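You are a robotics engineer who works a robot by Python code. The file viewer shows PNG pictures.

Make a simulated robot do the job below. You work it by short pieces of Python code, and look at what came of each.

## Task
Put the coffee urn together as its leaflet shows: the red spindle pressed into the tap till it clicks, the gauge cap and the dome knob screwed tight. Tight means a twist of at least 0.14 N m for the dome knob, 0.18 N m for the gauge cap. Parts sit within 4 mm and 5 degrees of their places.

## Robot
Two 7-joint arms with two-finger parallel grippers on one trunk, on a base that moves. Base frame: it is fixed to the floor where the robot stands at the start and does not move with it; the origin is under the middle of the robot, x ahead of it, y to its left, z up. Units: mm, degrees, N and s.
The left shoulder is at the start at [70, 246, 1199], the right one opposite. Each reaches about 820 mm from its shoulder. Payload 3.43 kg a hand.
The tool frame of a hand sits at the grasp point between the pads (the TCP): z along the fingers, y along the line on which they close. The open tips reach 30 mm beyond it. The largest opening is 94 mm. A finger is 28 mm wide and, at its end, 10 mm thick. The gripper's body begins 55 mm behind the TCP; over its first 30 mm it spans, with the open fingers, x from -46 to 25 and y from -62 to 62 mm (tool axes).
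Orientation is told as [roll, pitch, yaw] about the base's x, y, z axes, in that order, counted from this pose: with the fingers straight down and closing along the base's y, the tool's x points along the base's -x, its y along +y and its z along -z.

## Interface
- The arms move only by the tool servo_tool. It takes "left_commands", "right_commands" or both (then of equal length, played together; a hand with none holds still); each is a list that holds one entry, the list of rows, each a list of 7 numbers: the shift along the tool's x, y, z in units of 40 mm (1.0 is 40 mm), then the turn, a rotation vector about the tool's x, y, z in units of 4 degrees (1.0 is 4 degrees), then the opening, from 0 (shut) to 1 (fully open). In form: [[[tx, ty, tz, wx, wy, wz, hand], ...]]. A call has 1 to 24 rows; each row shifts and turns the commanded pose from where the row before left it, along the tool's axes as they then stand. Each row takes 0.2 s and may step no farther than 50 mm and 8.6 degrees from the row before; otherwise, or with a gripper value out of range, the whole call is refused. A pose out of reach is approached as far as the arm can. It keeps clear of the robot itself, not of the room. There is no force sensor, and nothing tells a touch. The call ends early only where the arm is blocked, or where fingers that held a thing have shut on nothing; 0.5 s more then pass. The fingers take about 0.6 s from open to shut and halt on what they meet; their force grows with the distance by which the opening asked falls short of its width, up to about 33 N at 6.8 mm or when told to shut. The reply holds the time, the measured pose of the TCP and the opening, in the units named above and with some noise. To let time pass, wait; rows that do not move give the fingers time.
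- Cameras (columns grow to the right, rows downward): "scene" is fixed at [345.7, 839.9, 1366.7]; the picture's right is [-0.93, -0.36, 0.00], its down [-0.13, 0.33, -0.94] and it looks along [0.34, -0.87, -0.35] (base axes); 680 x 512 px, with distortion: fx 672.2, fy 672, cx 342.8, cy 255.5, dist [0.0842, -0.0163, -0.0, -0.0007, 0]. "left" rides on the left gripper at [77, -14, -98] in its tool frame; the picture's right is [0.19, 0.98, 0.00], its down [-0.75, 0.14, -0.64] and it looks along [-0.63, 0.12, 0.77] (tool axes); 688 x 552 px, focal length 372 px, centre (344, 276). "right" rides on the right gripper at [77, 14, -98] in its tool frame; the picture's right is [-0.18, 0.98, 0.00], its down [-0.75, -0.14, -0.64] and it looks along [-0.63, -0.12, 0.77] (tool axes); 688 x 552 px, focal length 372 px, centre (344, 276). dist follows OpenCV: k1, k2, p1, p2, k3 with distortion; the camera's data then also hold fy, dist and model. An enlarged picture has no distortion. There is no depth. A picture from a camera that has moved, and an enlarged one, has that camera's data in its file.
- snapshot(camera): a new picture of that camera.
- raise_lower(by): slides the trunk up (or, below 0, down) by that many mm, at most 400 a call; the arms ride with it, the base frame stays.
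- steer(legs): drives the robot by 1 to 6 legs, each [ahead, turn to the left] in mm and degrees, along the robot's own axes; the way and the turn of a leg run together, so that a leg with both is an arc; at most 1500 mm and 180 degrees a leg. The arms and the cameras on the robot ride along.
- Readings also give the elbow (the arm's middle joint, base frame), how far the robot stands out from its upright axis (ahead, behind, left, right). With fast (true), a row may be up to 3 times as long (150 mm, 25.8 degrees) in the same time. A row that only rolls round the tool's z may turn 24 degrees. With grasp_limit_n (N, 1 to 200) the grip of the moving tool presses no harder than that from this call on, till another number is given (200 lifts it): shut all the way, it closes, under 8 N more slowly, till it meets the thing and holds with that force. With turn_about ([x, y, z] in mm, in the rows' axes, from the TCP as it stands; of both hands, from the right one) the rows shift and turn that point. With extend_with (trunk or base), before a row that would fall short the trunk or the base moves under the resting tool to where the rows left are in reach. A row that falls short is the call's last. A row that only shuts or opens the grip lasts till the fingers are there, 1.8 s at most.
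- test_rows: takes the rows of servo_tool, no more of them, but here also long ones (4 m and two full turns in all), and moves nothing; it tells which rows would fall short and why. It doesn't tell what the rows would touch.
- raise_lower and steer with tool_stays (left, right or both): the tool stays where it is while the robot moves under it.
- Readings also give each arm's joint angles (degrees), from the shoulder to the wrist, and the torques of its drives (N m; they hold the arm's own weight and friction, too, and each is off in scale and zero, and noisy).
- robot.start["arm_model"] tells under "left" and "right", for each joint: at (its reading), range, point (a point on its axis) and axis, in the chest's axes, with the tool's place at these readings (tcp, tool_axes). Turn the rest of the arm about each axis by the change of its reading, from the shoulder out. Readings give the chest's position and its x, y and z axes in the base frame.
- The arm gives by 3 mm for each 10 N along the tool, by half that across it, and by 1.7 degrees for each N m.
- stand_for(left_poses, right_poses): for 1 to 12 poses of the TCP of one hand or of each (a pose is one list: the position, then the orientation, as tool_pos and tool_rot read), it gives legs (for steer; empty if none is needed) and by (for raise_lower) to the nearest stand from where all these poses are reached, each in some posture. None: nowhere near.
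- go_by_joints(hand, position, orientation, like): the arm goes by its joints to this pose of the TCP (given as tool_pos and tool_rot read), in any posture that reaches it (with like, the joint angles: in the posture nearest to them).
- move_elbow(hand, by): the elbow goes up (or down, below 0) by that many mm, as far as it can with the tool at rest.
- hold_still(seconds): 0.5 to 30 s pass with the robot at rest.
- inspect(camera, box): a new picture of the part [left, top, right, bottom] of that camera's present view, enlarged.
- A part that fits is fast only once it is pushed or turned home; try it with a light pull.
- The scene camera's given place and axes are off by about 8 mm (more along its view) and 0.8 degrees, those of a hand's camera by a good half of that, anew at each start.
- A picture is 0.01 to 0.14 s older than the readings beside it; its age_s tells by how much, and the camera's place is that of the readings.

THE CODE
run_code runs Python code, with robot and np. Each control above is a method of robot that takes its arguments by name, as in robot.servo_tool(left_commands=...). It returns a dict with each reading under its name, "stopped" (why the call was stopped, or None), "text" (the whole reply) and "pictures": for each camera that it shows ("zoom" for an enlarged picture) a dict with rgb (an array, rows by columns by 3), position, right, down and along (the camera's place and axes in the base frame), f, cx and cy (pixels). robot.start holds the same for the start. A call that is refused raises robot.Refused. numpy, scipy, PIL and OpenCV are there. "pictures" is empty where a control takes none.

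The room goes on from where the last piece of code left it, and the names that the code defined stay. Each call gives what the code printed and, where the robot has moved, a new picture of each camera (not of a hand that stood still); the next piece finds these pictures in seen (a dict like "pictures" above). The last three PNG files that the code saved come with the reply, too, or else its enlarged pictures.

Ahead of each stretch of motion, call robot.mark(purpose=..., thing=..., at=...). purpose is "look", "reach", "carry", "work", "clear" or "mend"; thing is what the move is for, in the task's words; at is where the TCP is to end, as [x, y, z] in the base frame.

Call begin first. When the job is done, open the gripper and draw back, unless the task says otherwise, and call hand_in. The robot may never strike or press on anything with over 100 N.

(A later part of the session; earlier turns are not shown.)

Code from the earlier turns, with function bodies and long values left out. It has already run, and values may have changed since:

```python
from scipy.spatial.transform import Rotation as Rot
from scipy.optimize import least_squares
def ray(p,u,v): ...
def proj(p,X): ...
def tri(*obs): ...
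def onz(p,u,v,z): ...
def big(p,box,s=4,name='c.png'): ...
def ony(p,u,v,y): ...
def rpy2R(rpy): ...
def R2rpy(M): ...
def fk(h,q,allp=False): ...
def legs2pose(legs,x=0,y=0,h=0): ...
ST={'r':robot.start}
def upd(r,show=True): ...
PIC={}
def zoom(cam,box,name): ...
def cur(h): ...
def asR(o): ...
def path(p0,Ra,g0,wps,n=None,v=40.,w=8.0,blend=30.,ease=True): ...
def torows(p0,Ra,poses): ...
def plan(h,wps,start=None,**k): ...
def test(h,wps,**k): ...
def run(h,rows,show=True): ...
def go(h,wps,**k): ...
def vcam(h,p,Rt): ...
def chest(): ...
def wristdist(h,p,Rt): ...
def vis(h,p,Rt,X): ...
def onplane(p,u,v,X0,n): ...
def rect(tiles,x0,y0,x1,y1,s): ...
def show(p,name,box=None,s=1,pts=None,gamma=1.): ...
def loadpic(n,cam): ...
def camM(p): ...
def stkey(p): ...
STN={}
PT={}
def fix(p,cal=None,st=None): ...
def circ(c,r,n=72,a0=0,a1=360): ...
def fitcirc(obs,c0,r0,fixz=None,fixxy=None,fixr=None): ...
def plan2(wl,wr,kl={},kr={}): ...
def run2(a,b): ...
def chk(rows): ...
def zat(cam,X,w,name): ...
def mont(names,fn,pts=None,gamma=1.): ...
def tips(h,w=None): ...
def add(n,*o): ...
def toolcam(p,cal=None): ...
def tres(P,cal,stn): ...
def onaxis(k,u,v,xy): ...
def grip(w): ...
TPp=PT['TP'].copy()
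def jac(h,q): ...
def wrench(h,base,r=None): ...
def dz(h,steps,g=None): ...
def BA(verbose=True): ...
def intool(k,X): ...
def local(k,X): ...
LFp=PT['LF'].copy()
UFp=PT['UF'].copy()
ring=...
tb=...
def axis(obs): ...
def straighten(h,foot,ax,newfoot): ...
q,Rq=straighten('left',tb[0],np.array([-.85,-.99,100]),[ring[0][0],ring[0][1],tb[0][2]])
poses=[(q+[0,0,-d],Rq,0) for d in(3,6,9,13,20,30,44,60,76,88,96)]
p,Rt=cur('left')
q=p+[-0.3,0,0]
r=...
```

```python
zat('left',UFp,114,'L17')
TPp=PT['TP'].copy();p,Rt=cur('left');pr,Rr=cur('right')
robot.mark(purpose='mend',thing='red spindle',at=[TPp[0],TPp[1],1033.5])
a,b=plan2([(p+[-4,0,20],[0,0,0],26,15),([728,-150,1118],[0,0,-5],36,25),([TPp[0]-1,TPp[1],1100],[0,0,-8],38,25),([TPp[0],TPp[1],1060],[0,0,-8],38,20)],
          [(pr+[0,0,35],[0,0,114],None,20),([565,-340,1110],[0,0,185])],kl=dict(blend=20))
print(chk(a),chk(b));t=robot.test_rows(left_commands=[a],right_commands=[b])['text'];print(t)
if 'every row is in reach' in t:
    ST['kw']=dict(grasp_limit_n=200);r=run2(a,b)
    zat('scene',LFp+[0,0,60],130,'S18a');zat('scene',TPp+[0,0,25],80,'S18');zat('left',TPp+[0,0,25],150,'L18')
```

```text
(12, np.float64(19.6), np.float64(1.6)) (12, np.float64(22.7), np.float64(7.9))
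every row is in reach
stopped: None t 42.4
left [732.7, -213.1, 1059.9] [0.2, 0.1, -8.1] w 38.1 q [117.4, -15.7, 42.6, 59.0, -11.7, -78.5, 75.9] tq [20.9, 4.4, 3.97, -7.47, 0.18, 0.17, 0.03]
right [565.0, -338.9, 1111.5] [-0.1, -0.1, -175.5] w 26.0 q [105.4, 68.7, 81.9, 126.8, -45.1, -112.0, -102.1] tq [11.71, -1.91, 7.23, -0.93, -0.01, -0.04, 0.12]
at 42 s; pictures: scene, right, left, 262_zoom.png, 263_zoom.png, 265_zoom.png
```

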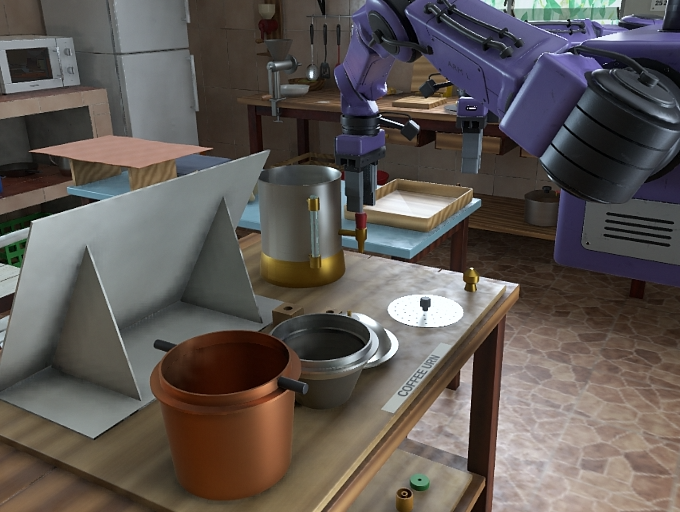

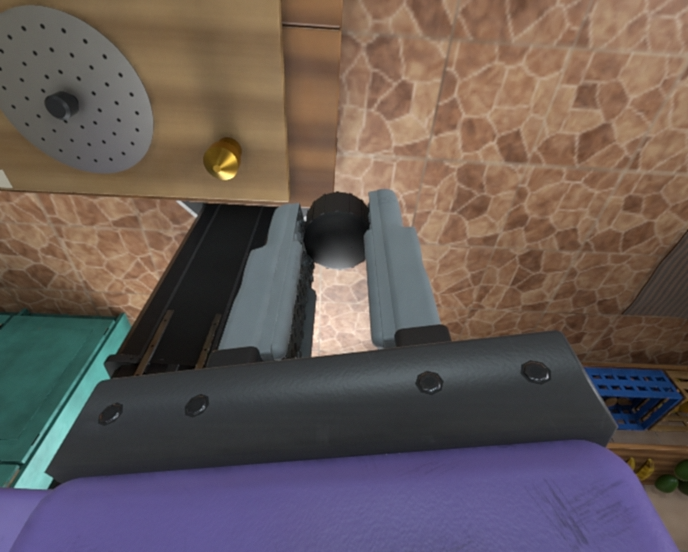

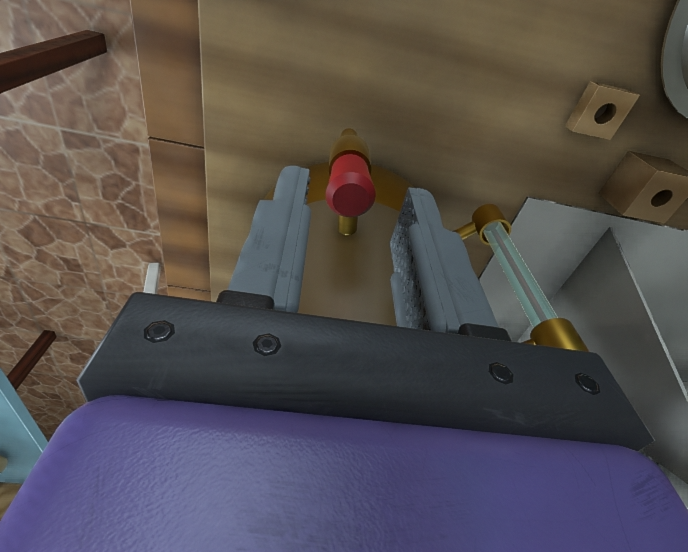

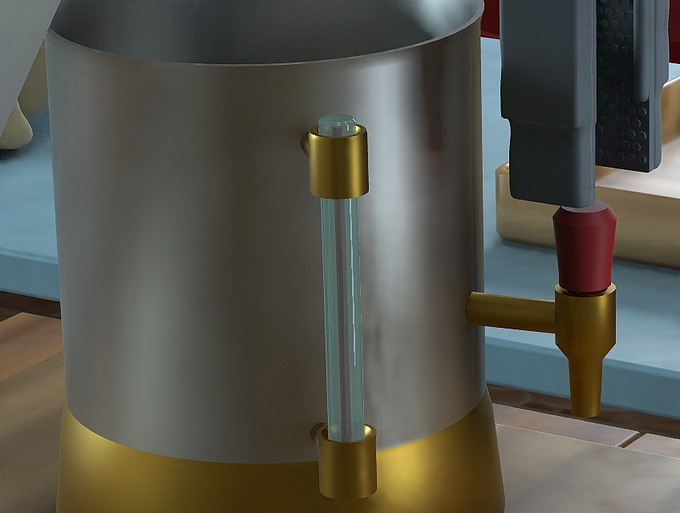

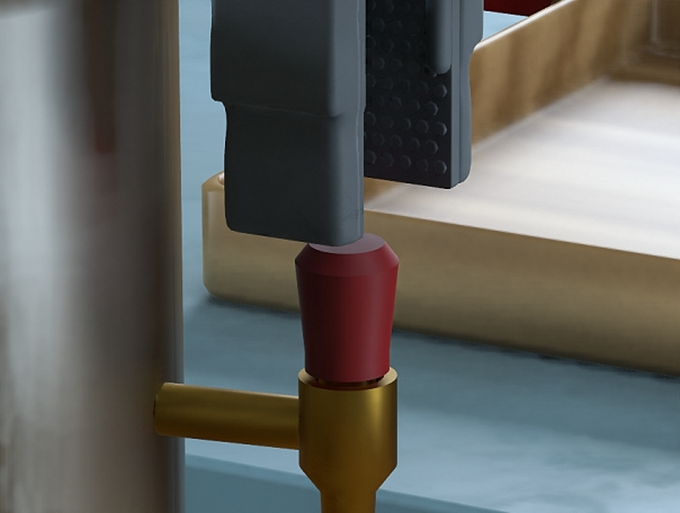

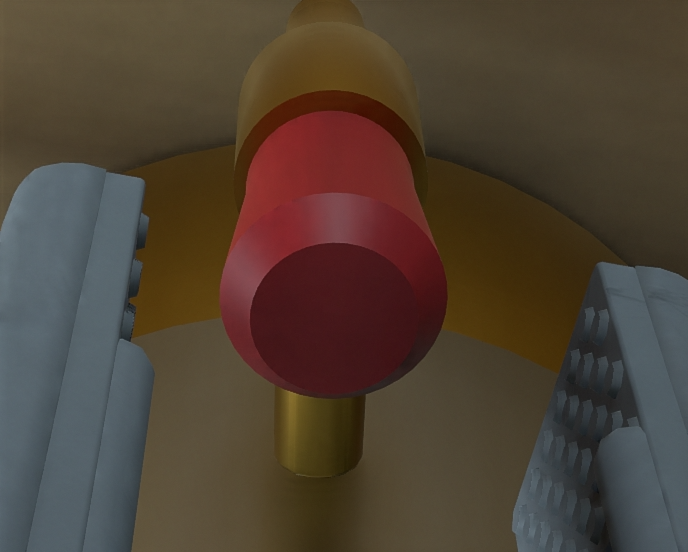

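```python
sp=fitcirc({'L18':[(250,318),(417,320),(335,243),(333,396)],'S18':[(385,243),(347,254)]},TPp+[0,0,30],8,fixr=8);print(sp,intool('L18',sp[0]),local('L18',sp[0]))
q=local('L18',sp[0])
r=run('left',plan('left',[([q[0],q[1],1033.5],[0,0,-8],32)],v=12));freeL=r
r=run('left',grip(0));print(wrench('left',freeL));zat('scene',TPp+[0,0,15],80,'S19')
r=run('left',dz('left',[-1.6]));print(wrench('left',freeL));zat('scene',TPp+[0,0,15],80,'S20');
```

```text
(array([ 735.04, -214.77, 1019.27]), 8.0, 3.6) [-2.07 -0.1  40.38] [ 734.69 -213.34 1019.51]
left 4 rows; stopped: None t 43.7 [736.3, -214.3, 1034.0] [0.0, -0.1, -8.1] w 31.5 
  q [114.4, -16.6, 40.8, 57.8, -13.2, -75.4, 74.3] tq [20.69, 4.02, 3.73, -6.92, 0.09, 0.12, 0.02]
left 1 rows; stopped: None t 44.2 [734.9, -214.7, 1033.0] [0.0, -0.1, -8.1] w 19.9 
  q [114.4, -16.7, 40.8, 57.8, -13.2, -75.4, 74.4] tq [20.3, 4.28, 3.92, -6.88, 0.24, 0.01, 0.08]
[-0.79  0.66  0.65 -0.01  0.06  0.06]
left 1 rows; stopped: None t 44.8 [734.8, -214.0, 1034.2] [0.0, -0.1, -8.1] w 19.9 
  q [114.7, -16.5, 40.9, 58.2, -13.1, -75.3, 74.4] tq [20.97, 5.38, 3.74, -7.16, 0.14, -0.02, 0.11]
[-0.22  1.51  1.69 -0.08  0.08  0.09]
at 45 s; pictures: scene, left, 269_zoom.png, 271_zoom.png
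```

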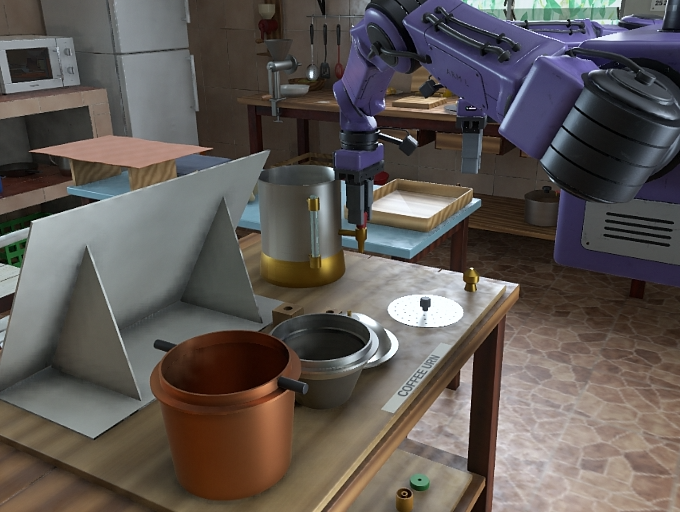

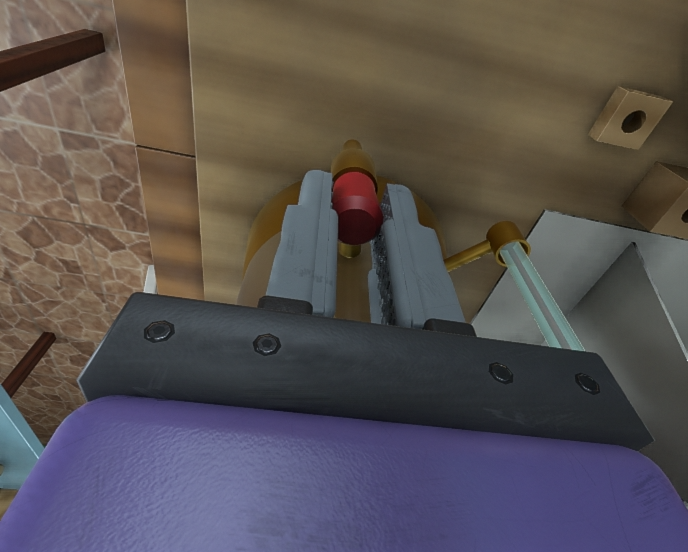

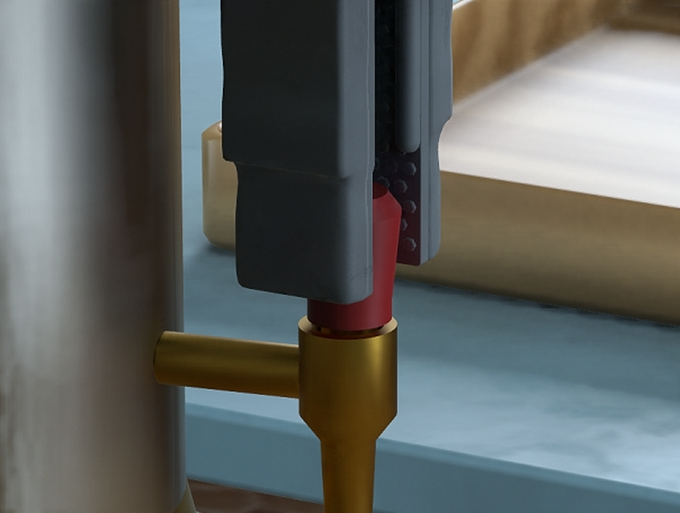

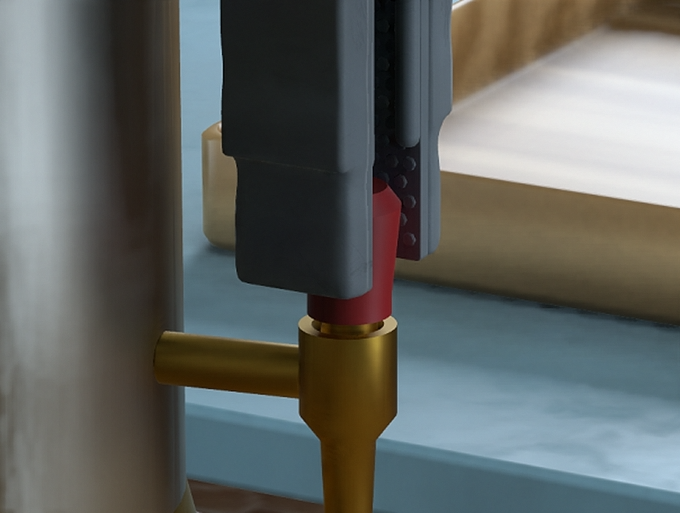

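```python
r=run('left',dz('left',[-6,-10,-5]));freeL=r
zat('scene',TPp+[0,0,15],80,'S21');zat('left',TPp+[0,0,15],150,'L21');
```

```text
left 3 rows; stopped: None t 45.7 [735.4, -213.6, 1056.3] [0.0, -0.1, -8.1] w 19.9 
  q [117.2, -15.9, 41.8, 58.8, -11.4, -77.5, 74.9] tq [20.6, 5.75, 4.34, -7.39, 0.22, -0.07, 0.08]
at 46 s; pictures: scene, left, 274_zoom.png, 276_zoom.png
```

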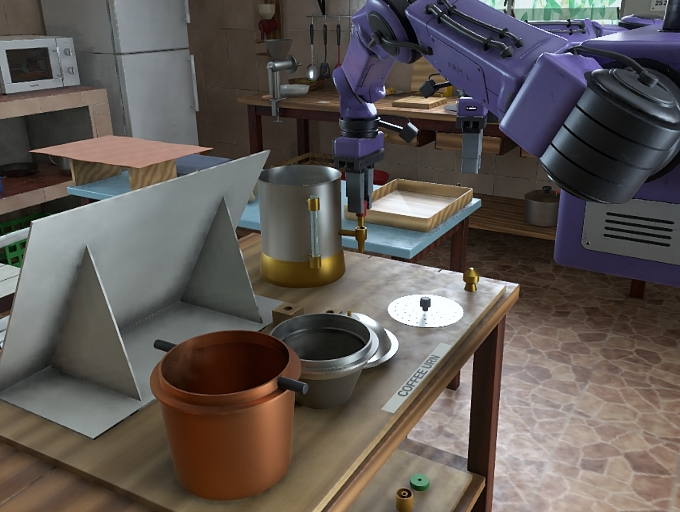

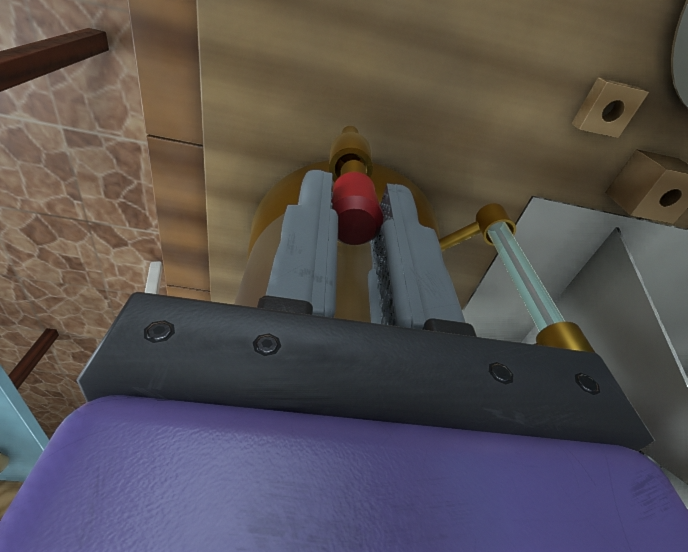

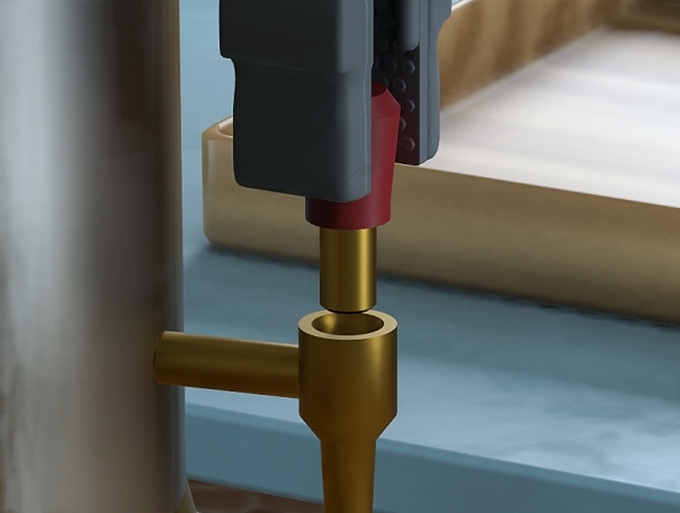

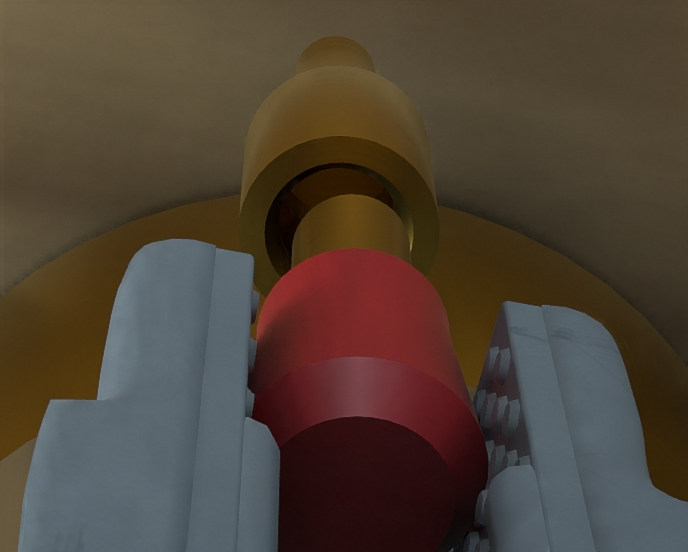

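```python
t=fitcirc({'S21':[(299,324),(397.5,324),(348,339)],'L21':[(238.5,230),(438.5,232),(338,136),(270,160),(405,160)]},TPp,10.5)
s=fitcirc({'S21':[(319.5,303),(376,303),(347,312)],'L21':[(292,250),(411,252),(351,194),(310,210),(393,211)]},TPp+[0,0,6],5.9)
print(t,s,t[0]-s[0]);d=t[0]-s[0]
p,Rt=cur('left');q=p+[d[0]*.85,d[1]*.85,0]
robot.mark(purpose='work',thing='red spindle',at=[q[0],q[1],1031.7])
poses=[(q+[0,0,-z_],Rt,0) for z_ in(2,5,9,14,19,23,26,28,29.5)]
r=run('left',torows(p,Rt,poses));print(poses[-1][0],wrench('left',freeL))
zat('scene',TPp+[0,0,15],80,'S22');zat('left',TPp+[0,0,15],150,'L22');
```

```text
(array([ 734.44, -214.05,  991.25]), 10.43, 3.89) (array([ 734.1 , -212.76,  996.1 ]), 6.07, 3.53) [ 0.34 -1.29 -4.85]
left 9 rows; stopped: None t 47.8 [734.6, -213.5, 1032.5] [-0.1, -0.2, -8.1] w 19.9 
  q [114.2, -17.2, 40.1, 57.2, -12.5, -75.0, 73.8] tq [14.82, 1.5, 3.79, -3.26, 0.32, 0.92, 0.05]
[ 735.69 -214.7  1026.8 ] [ -0.03  -6.07 -16.33   0.08  -0.33  -0.05]
at 48 s; pictures: scene, left, 279_zoom.png, 281_zoom.png
```

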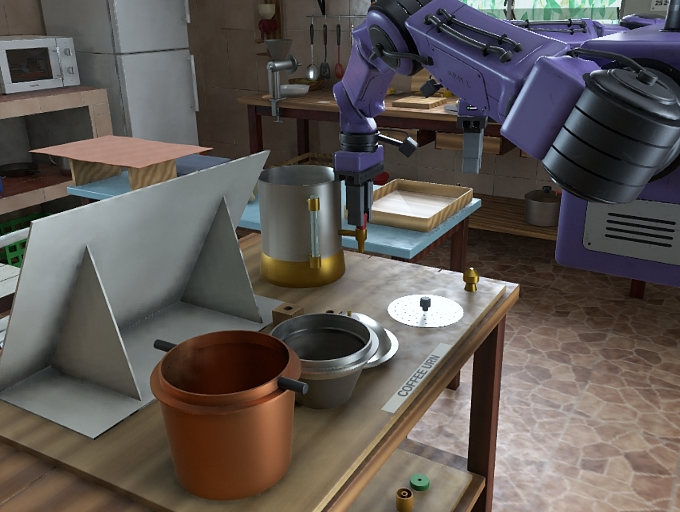

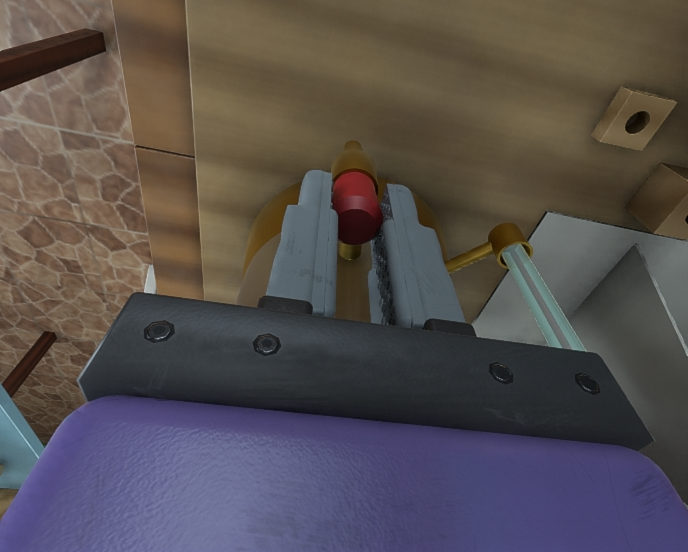

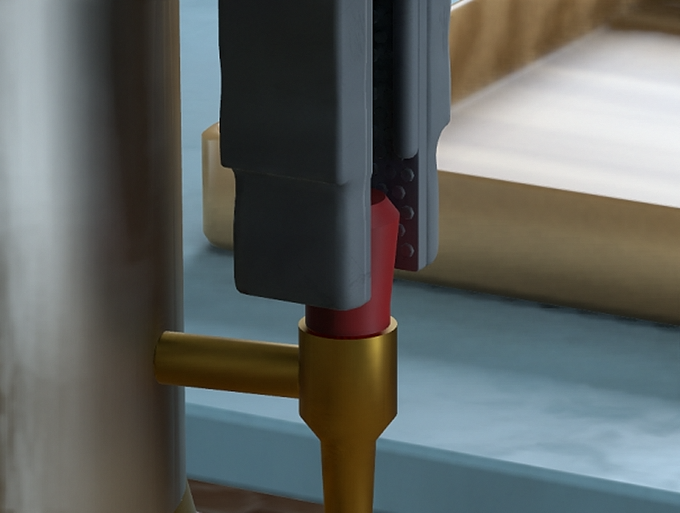

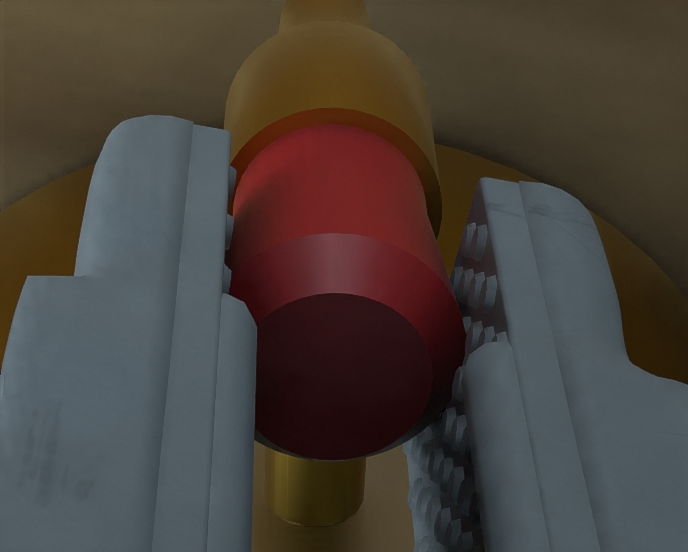

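```python
p,Rt=cur('left')
r=run('left',torows(p,Rt,[(p+[-.3,.4,4],Rt,0),(p+[-.5,.7,6.9],Rt,0)]));print(wrench('left',freeL))
zat('scene',TPp+[0,0,15],80,'S23');
```

```text
left 2 rows; stopped: None t 48.4 [734.8, -213.5, 1032.5] [-0.1, -0.1, -8.1] w 19.9 
  q [114.7, -16.9, 40.1, 58.1, -12.4, -74.6, 73.8] tq [22.87, 5.7, 3.99, -8.78, 0.18, 0.64, 0.02]
[ 3.39 -2.9   0.34 -0.14  0.08 -0.03]
at 48 s; pictures: scene, 284_zoom.png
```

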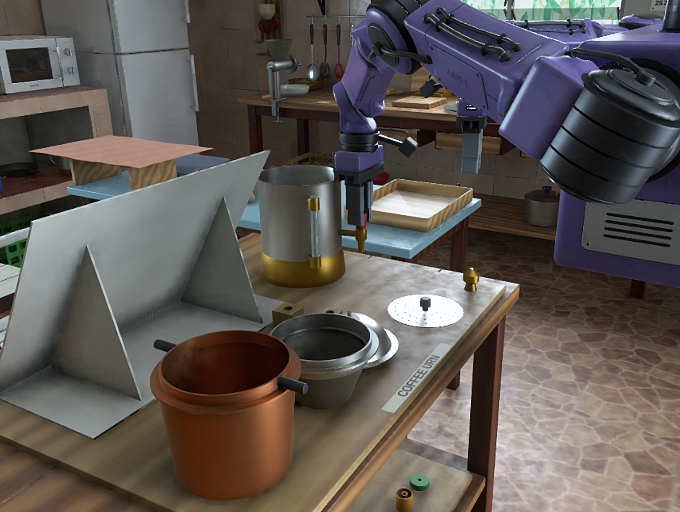

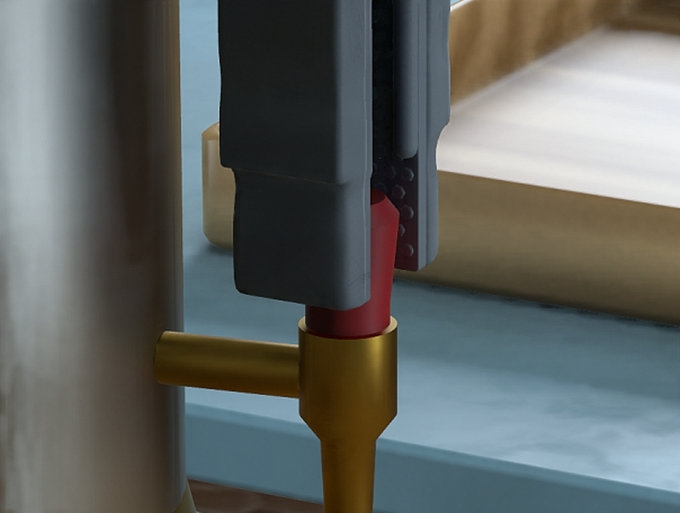

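```python
r=run('left',dz('left',[-0.8]));print(wrench('left',freeL));zat('scene',TPp+[0,0,15],80,'S24')
def redbottom(k):
    a=PIC[k]['rgb'].astype(float)[300:350,340:356].mean(1);m=(a[:,0]-a[:,1])/(a[:,0]+1)>0.5;return 300+np.where(m)[0].max()
print([redbottom(k) for k in('S17b','S22','S23','S24')])
if redbottom('S24')>=redbottom('S22')-2:
    robot.mark(purpose='clear',thing='red spindle',at=r['left_tool_pos'])
    r=run('left',dz('left',[2.6])+grip(36));zat('scene',TPp+[0,0,15],80,'S25');print(redbottom('S25'))
```

```text
left 1 rows; stopped: None t 48.7 [734.8, -213.6, 1032.5] [-0.1, -0.1, -8.1] w 19.9 
  q [114.7, -17.0, 40.1, 58.0, -12.4, -74.7, 73.8] tq [24.98, 6.54, 5.02, -10.12, 0.21, 0.32, 0.06]
[ 2.12 -1.64  6.97 -0.07  0.08 -0.  ]
[np.int64(338), np.int64(339), np.int64(339), np.int64(339)]
left 2 rows; stopped: None t 49.6 [734.5, -213.9, 1032.7] [-0.4, -0.1, -8.1] w 36.3 
  q [114.7, -17.0, 40.1, 58.1, -12.3, -74.6, 73.7] tq [21.59, 5.76, 3.28, -7.36, 0.23, -0.02, 0.05]
339
at 50 s; pictures: scene, left, 287_zoom.png, 289_zoom.png
```

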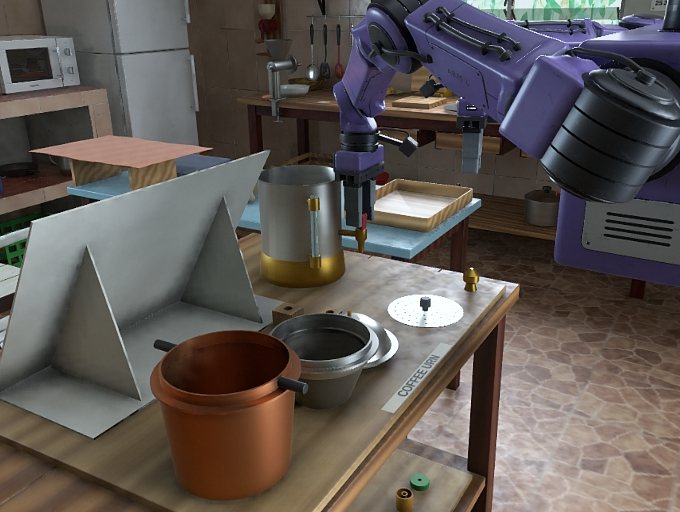

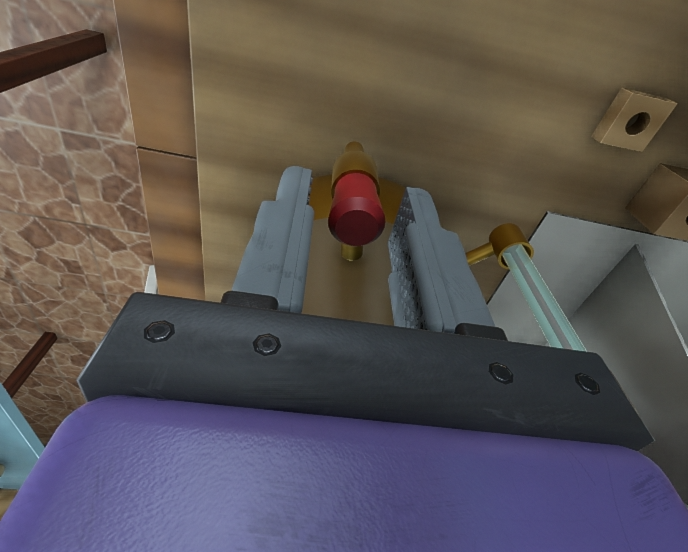

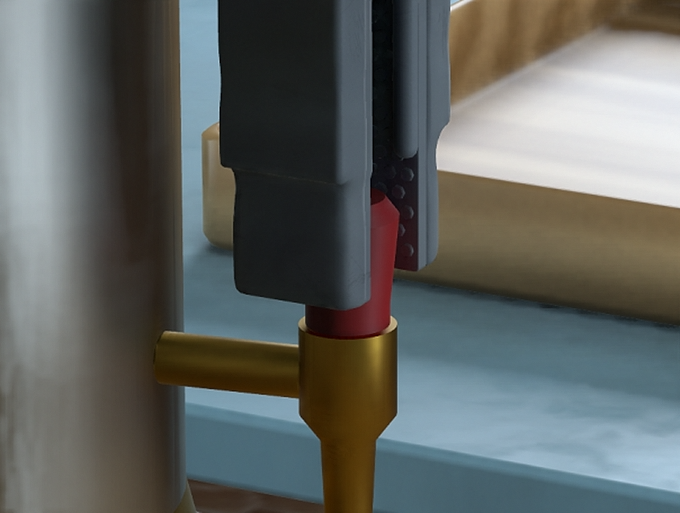

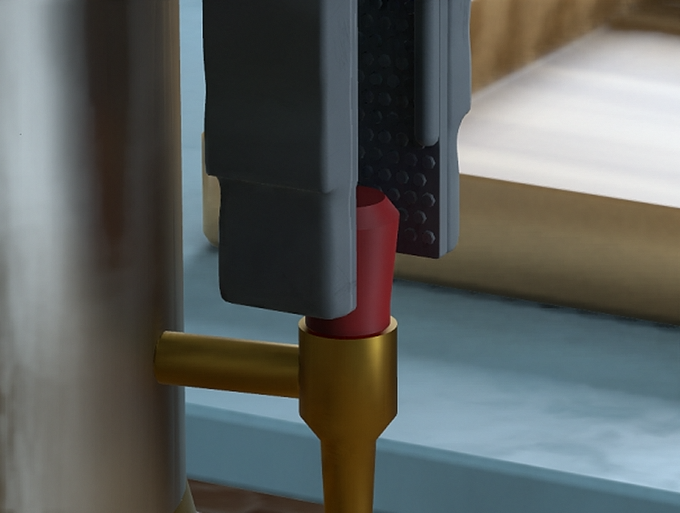

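```python
tc=toolcam(PIC['R4'])
for uv in((100,380),(562,331),(47,470),(617,427)):
    o,d=ray(tc,*uv);print('plate',o+d*(23.5-o[0])/d[0])
p4,R4_=PIC['S4hand']['tool']['right'];c=fix(PIC['S4hand'])
for nm,uv,y in(('cam low',(487,231),30),('cam out',(517,198),30),('box',(263,292),20),('plate',(302,318),56),('plate',(387,316),56),('wrist',(253,65),0)):
    o,d=ray(c,*uv);o=R4_.T@(o-p4);d=R4_.T@d;print(nm,o+d*(y-o[1])/d[1])
POT=fitcirc({'S_pot':[(38,270),(607,210),(250,386),(450,351)],'L0b':[(650,305),(327,385),(520,214)],'L2basket':[(217,345),(120,185)]},[680,330,1008],79);print(POT)
URN=fitcirc({'S_rim':[(576,222),(340,169),(330,289),(200,282),(450,279)],'L14urn':[(37,220),(260,27),(385,528),(598,300),(450,89),(150,447),(100,80)]},[850,-210,1080],78);print(URN)
print('inner',fitcirc({'L14urn':[(46,225),(262,38),(385,522),(592,300),(450,99)]},URN[0],75,fixz=URN[0][2]))
print('pot body',[onaxis('S_pot',u,v,POT[0]) for u,v in((584,315),(575,510),(74,348),(112,510),(71,225),(571,185))],onaxis('S',291,455,POT[0]),onaxis('S',178,472,POT[0]))
p,Rt=cur('left');UFp=PT['UF'].copy()
a,b=plan2([(p+[0,0,45],[0,0,-8],36,22),([715,-170,1190],[0,0,-2],40),([660,200,1240],[0,0,30],44),([642,385,1225],[0,0,40],44)],
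          [([580,-335,1125],[0,0,205]),([690,-260,1165],[0,0,228],None,25),([UFp[0],UFp[1],1160],[0,0,240],None,25),([UFp[0],UFp[1],1123],[0,0,240],None,15)],kl=dict(blend=50,v=45),kr=dict(blend=30,w=6))
print(chk(a),chk(b));print(robot.test_rows(left_commands=[a],right_commands=[b])['text'])
def trace(h,rows):
    p,Rt=cur(h);out=[]
    for x in rows: p=p+Rt@np.array(x[:3])*40;Rt=Rt@Rot.from_rotvec(np.radians(np.array(x[3:6])*4)).as_matrix();out.append(p)
    return np.array(out)
print(np.linalg.norm(trace('left',a)-trace('right',b),axis=1))
```

```text
plate [ 23.5  -46.29 -54.23]
plate [ 23.5   46.2  -55.38]
plate [ 23.5  -46.18 -72.58]
plate [ 23.5   45.9  -73.55]
cam low [ 80.91  30.   -98.54]
cam out [  97.72   30.   -117.51]
box [-47.38  20.   -62.51]
plate [-25.88  56.   -58.75]
plate [ 21.79  56.   -58.4 ]
wrist [ -48.74    0.   -190.34]
(array([ 688.76,  327.57, 1011.75]), 79.01, 2.7)
(array([ 850.88, -211.14, 1079.92]), 76.62, 2.45)
inner (array([ 850.74, -210.95, 1079.92]), 74.4, 0.5)
pot body [(np.float64(71.16), 976.49), (np.float64(65.81), 908.4), (np.float64(-72.38), 986.3), (np.float64(-67.81), 930.51), (np.float64(-68.97), 1024.74), (np.float64(69.17), 1019.52)] (np.float64(64.21), 893.66) (np.float64(-61.32), 893.06)
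(20, np.float64(41.5), np.float64(3.5)) (20, np.float64(24.3), np.float64(5.8))
every row is in reach
[219.94 211.33 202.38 193.73 189.   189.8  200.94 219.55 242.24 265.97 289.09 312.24 336.23 360.8  385.22 410.61 442.42 481.32 514.94 531.79]
at 50 s; pictures: scene
```

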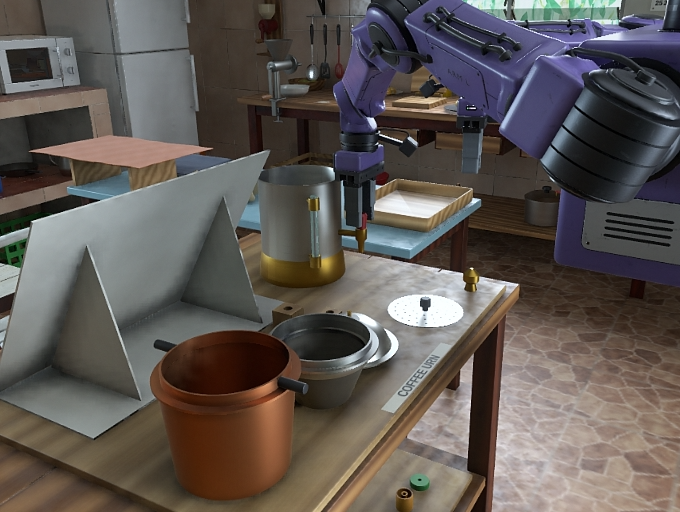

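```python
robot.mark(purpose='carry',thing='gauge cap',at=[UFp[0],UFp[1],1100])
r=run2(a,b);freeR=r
zat('scene',UFp+[0,0,15],80,'S26');zat('right',UFp+[0,0,12],170,'R26');zat('scene',TPp+[0,0,15],80,'S26b');
```

```text
stopped: None t 54.9
left [641.2, 381.9, 1228.6] [0.1, 0.1, 40.3] w 43.2 q [104.3, 101.8, 105.8, 115.5, -4.0, -164.7, 143.2] tq [3.96, -5.18, 7.62, -0.84, 0.21, -0.07, 0.15]
right [780.5, -116.7, 1123.4] [0.2, -0.1, -119.8] w 26.0 q [95.5, 4.5, 91.9, 61.3, -47.6, -116.4, -156.2] tq [19.23, 1.04, 7.17, -0.07, -0.02, -0.04, 0.06]
at 55 s; pictures: scene, right, left, 294_zoom.png, 296_zoom.png, 297_zoom.png
```

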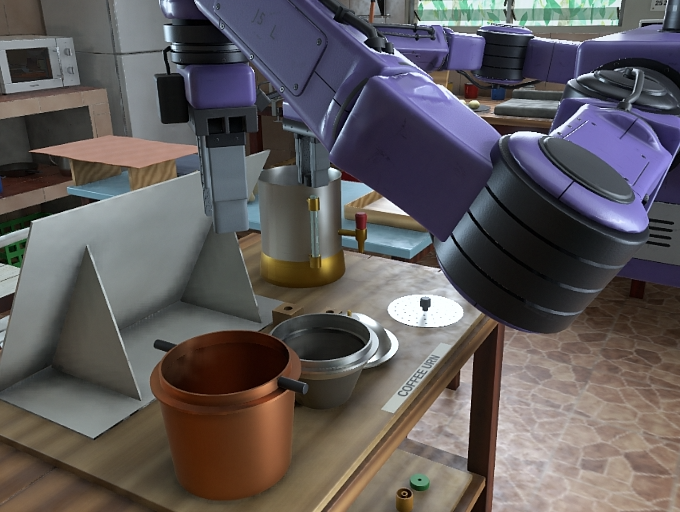

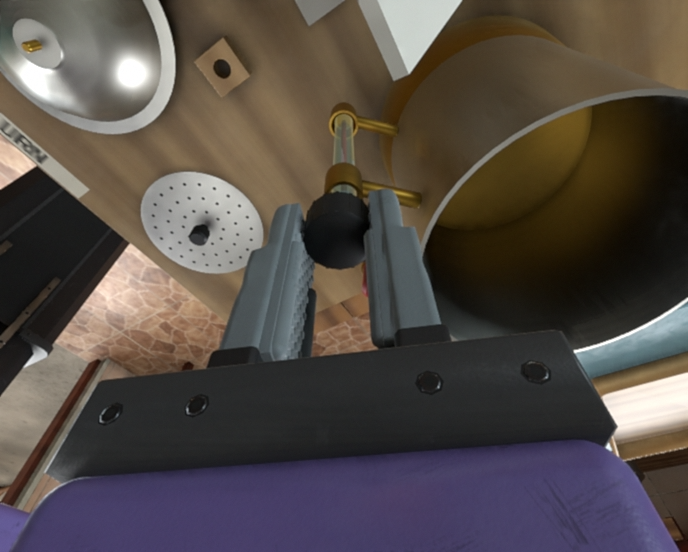

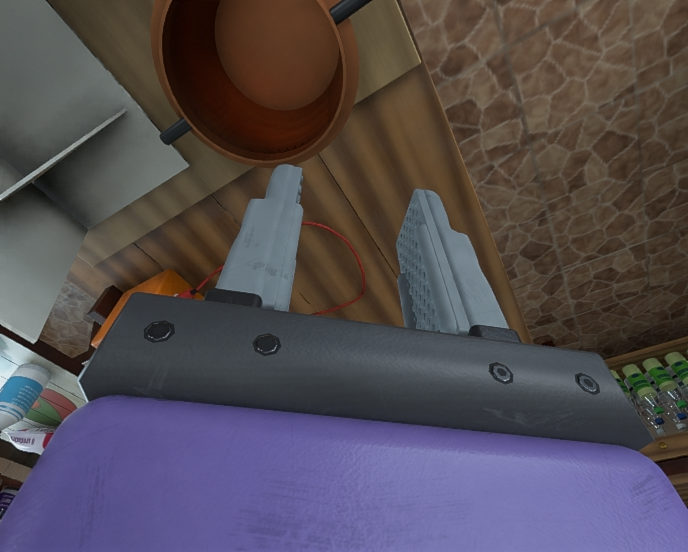

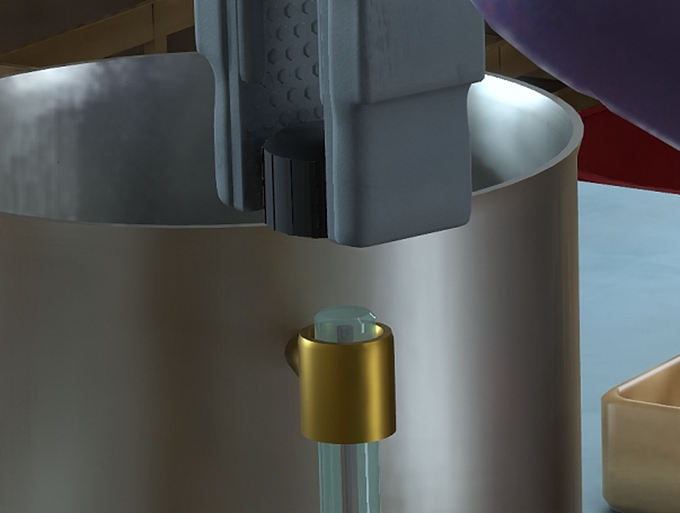

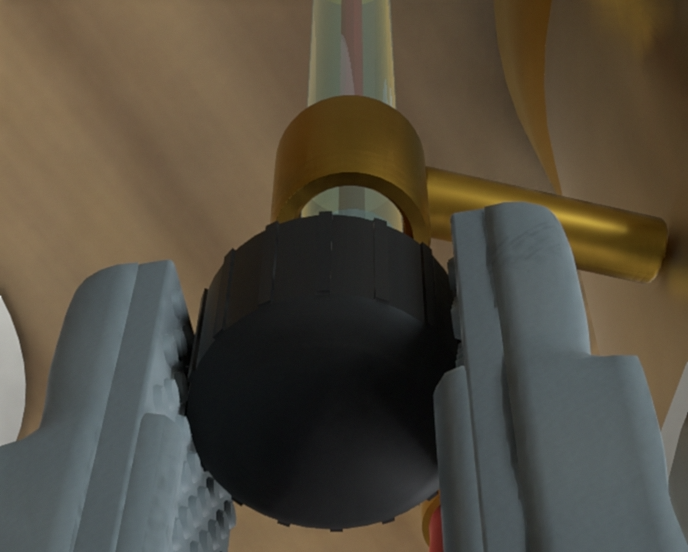

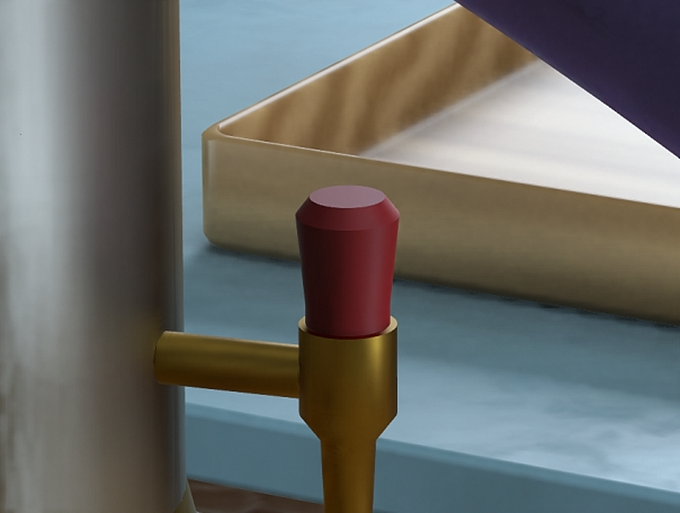

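```python
ring=fitcirc({'S26':[(299,337),(393,335),(346,349)],'R26':[(351,172),(290,200),(415,203),(430,240),(273,228)]},UFp,9.3)
capb=fitcirc({'S26':[(265.5,222),(275,230),(300,236),(325,238)],'R26':[(326,214),(262,231),(400,230),(212,283)]},UFp+[0,0,22],13.6)
capt=fitcirc({'S26':[(264,147),(290,159),(322,163)],'R26':[(190,415),(335,528),(325,295),(235,500),(415,513)]},UFp+[0,0,37],13.6)
print(ring,capb,capt,sep='\n');print(ring[0]-capb[0],ring[0]-capt[0])
print(intool('R26',ring[0]),intool('R26',capb[0]),intool('R26',capt[0]))
zoom('left',[130,0,390,200],'L26pot');
```

```text
(array([ 780.19, -120.27, 1068.72]), 9.06, 4.89)
(array([ 780.27, -117.33, 1091.57]), 13.39, 4.53)
(array([ 780.04, -117.91, 1106.38]), 13.7, 4.33)
[ -0.08  -2.95 -22.85] [  0.15  -2.36 -37.66]
[-1.35  1.33 55.21] [ 1.17  0.04 32.34] [ 0.49  0.2  17.54]
at 55 s; pictures: 299_zoom.png
```

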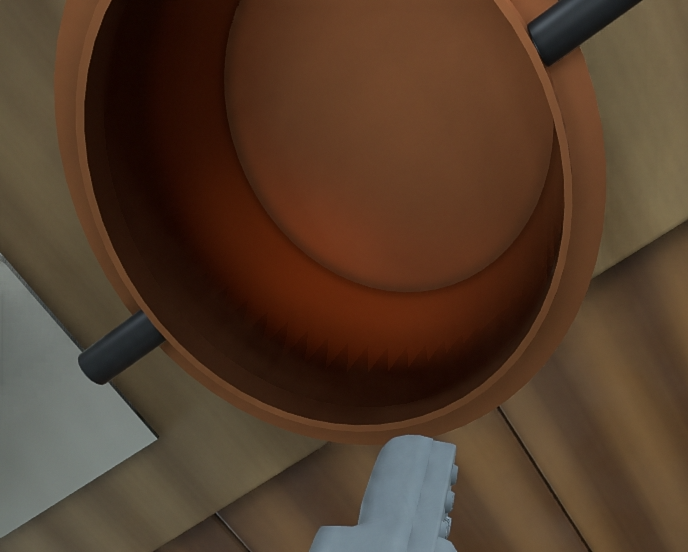

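```python
def cdist(c,cen,r,pts):
    uv=proj(c,circ(cen,r,720));t=np.roll(uv,-1,0)-np.roll(uv,1,0);t/=np.linalg.norm(t,axis=1)[:,None];out=[]
    for q in pts:
        q=np.array(q)+.5;i=np.argmin(np.linalg.norm(uv-q,axis=1));d=q-uv[i];out.append(d[0]*t[i,1]-d[1]*t[i,0])
    return out
def station(pts=(),circs=()):
    k0=(list(pts)+list(circs))[0][0]
    def f(e):
        r=list(e/np.array([1.2,1.2,1.2,.15,.15,.15]))
        for k,X,u,v in pts: r+=list((proj(fix(PIC[k],None,e),X)[0]-[u+.5,v+.5])/2)
        for k,cen,rad,ps in circs: r+=[x/1.5 for x in cdist(fix(PIC[k],None,e),cen,rad,ps)]
        return np.array(r)
    s=least_squares(f,np.zeros(6),loss='soft_l1');STN[stkey(PIC[k0])]=s.x;print('station',s.x,'res',np.round(s.fun[6:],1))
zat('right',PT['ST2'],114,'R26st');zat('right',PT['SK'],114,'R26sk');zat('right',(PT['LF']+[10,15,30]),140,'R26lf');zoom('right',[400,70,688,301],'R26urn')
mont(['R26st','R26sk'],'a.png',np.array(list(PT.values())));mont(['R26lf','R26urn'],'b.png',np.array(list(PT.values())))
```

```text
at 55 s; pictures: a.png, b.png
```

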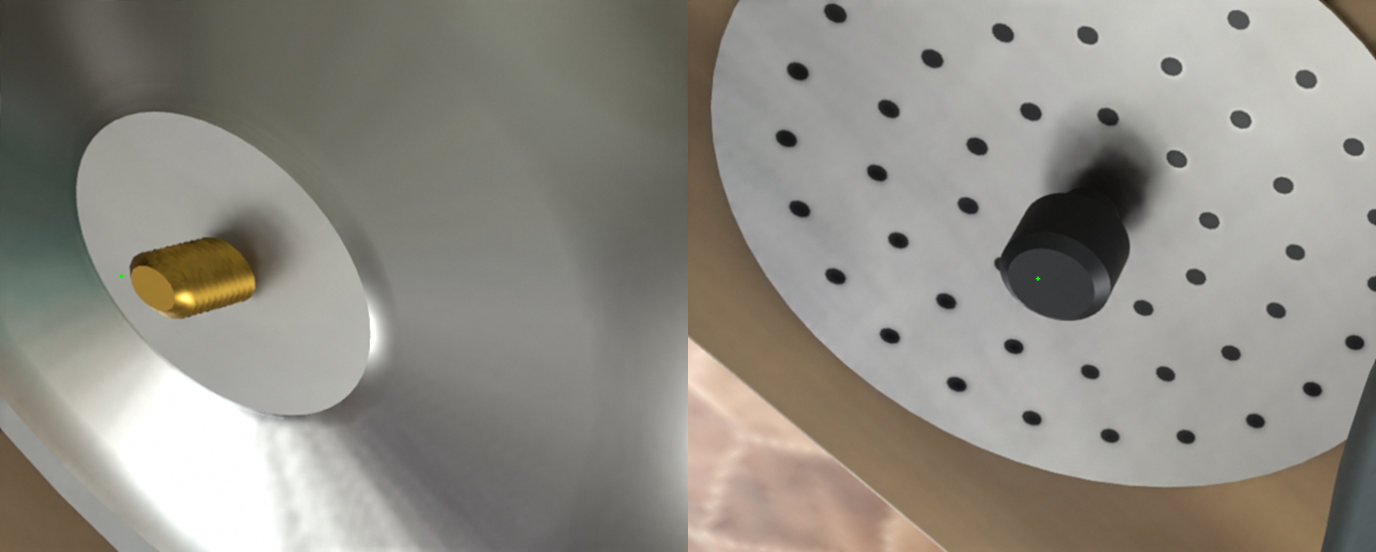

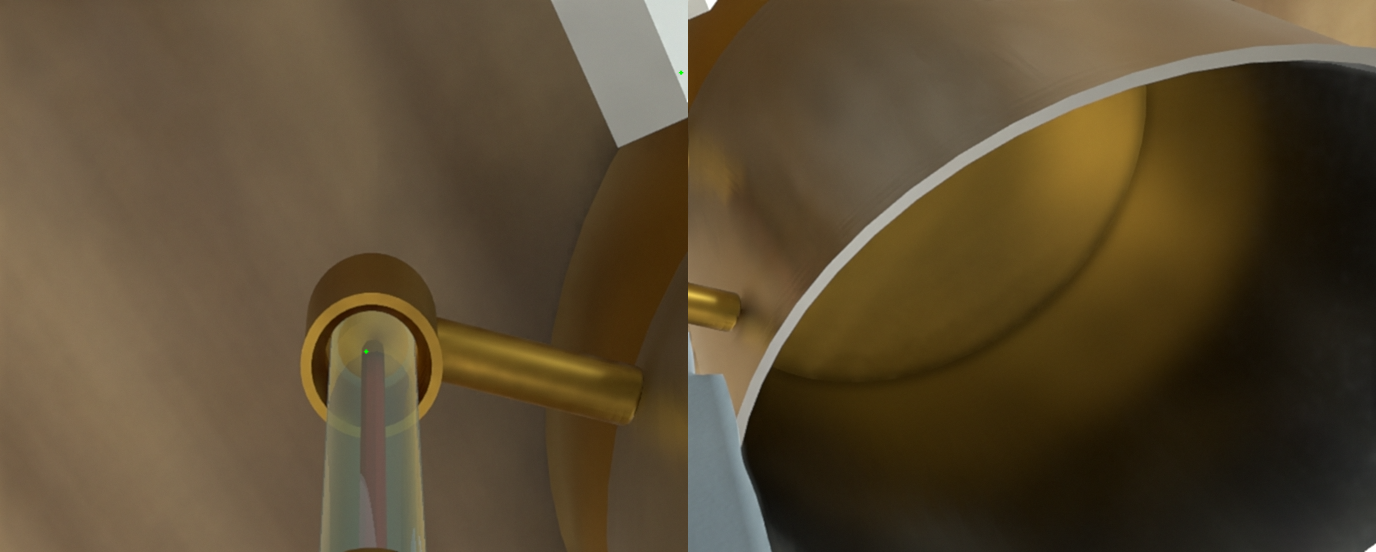

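```python
add('ST2',('R26st',153,288,1.5));add('SK',('R26sk',364,283,1.5));add('LF',('R26lf',371,364,1.5));add('pc2',('R26lf',619,147,5))
ring1=fitcirc({'R26':[(351,172),(290,200),(415,203),(430,240),(273,228)]},UFp,9.3,fixz=UFp[2]);u=proj(fix(PIC['R26']),ring1[0])[0];print(ring1,u)
add('UF',('R26',u[0]-.5,u[1]-.5,2))
BA();UFp=PT['UF'].copy()
ring=fitcirc({'S26':[(299,337),(393,335),(346,349)],'R26':[(351,172),(290,200),(415,203),(430,240),(273,228)]},UFp,9.3)
capb=fitcirc({'S26':[(265.5,222),(275,230),(300,236),(325,238)],'R26':[(326,214),(262,231),(400,230),(212,283)]},UFp+[0,0,22],13.6)
capt=fitcirc({'S26':[(264,147),(290,159),(322,163)],'R26':[(190,415),(335,528),(325,295),(235,500),(415,513)]},UFp+[0,0,37],13.6)
print(ring,capb,capt,sep='\n');print(ring[0]-capb[0],ring[0]-capt[0])
print(intool('R26',ring[0]),intool('R26',capb[0]),intool('R26',capt[0]),local('R26',ring[0]))
```

```text
(array([ 779.99, -120.48, 1068.47]), 9.13, 0.69) [351.2 247.1]
scene [ -4.62  -6.5  -33.    -0.64  -0.4    0.72]
left [-3.69  5.05 -4.33 -0.22 -0.07 -0.12]
right [ 2.87 -1.3  -4.88  0.19 -0.21 -0.31]
left [ 490.   140.8 1295.3] [-0.3   0.57 -0.32 -0.15 -0.06 -0.18]
left [ 696.8   -1.3 1154.9] [ 0.26 -0.27 -0.67  0.07 -0.04 -0.01]
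left [ 704.3 -135.9 1311.9] [ 0.7  -1.23 -0.27  0.01  0.04  0.05]
left [ 728.3   13.7 1353.2] [ 0.13 -0.06 -0.34 -0.    0.05  0.02]
left [ 763.2  220.4 1387.2] [ 0.56 -0.2   0.22  0.02  0.02  0.09]
left [ 979.3  117.4 1424.3] [0.65 1.16 0.26 0.01 0.15 0.11]
right [ 275.7 -222.  1337.3] [ 0.49 -0.18 -0.03  0.04  0.15 -0.02]
right [ 442.4 -296.  1393.1] [ 0.12  0.35 -0.4  -0.01  0.21  0.07]
right [ 627.7 -321.2 1060.3] [-0.61 -0.67 -0.2   0.11 -0.07  0.13]
right [ 647.4  -59.3 1088.4] [-0.33 -0.01  0.2   0.02 -0.05 -0.02]
right [ 647.7  -59.2 1088.2] [-0.2  -0.53 -0.08  0.04 -0.01 -0.03]
right [ 653.4 -211.1 1155.3] [-0.12  0.27  0.06 -0.03 -0.01 -0.  ]
right [ 829.7  -57.7 1221.7] [ 0.87 -1.33 -0.62 -0.02 -0.22 -0.19]
{'UF': [781.1, -118.2, 1069.1], 'LF': [781.0, -118.1, 965.8], 'TP': [732.2, -213.7, 990.9], 'GC': [612.2, -246.3, 906.3], 'KT': [533.1, -233.8, 931.1], 'SK': [585.4, -121.0, 914.8], 'SP': [724.0, -40.8, 939.5], 'TT': [772.2, 12.6, 1008.4], 'ST': [617.0, 17.5, 955.4], 'H1': [590.9, 341.3, 1015.6], 'ST2': [657.4, 43.5, 955.8]}
[('UF', 'R26', [-6.0, -4.5]), ('GC', 'R1small', [-0.8, 2.4]), ('GC', 'R12', [0.7, 3.2]), ('KT', 'R1small', [-0.5, -2.6]), ('KT', 'R0a', [1.1, -3.1]), ('bk4', 'R1fit', [2.7, 0.2]), ('pc2', 'R26lf', [14.2, -0.8]), ('bc', 'R12bc', [3.7, 0.2]), ('ST2', 'L4lid', [5.1, -0.9])]
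(array([ 781.13, -119.22, 1068.31]), 9.07, 1.04)
(array([ 781.85, -115.81, 1092.49]), 13.28, 0.39)
(array([ 781.64, -116.43, 1107.18]), 13.52, 1.66)
[ -0.72  -3.41 -24.18] [ -0.51  -2.79 -38.87]
[-1.3   1.31 55.27] [ 1.95  0.23 31.08] [ 1.27  0.34 16.39] [ 781.11 -118.65 1068.13]
at 55 s; pictures: none, as the robot has not moved
```

```python
p,Rt=cur('right');q=p+[-0.3,-2.7,0];Rq=rpy2R([0,0,240.2])
poses=[(q+[0,0,-z_],Rq,0) for z_ in(7,13,18,22,25,27)]
r=run('right',torows(p,Rt,poses));print(poses[-1][0],wrench('right',freeR))
zat('scene',UFp+[0,0,15],80,'S27');zat('right',UFp+[0,0,5],170,'R27');
```

```text
right 6 rows; stopped: None t 56.4 [780.2, -119.5, 1098.6] [-0.1, 0.2, -119.8] w 26.0 
  q [92.3, 5.6, 92.4, 62.7, -51.4, -114.2, -157.2] tq [15.27, 0.14, 5.14, 0.97, 0.33, 0.07, 0.06]
[ 780.2 -119.4 1096.4] [-2.37  1.22 -6.99 -0.05 -0.08  0.01]
at 56 s; pictures: scene, right, 308_zoom.png, 310_zoom.png
```

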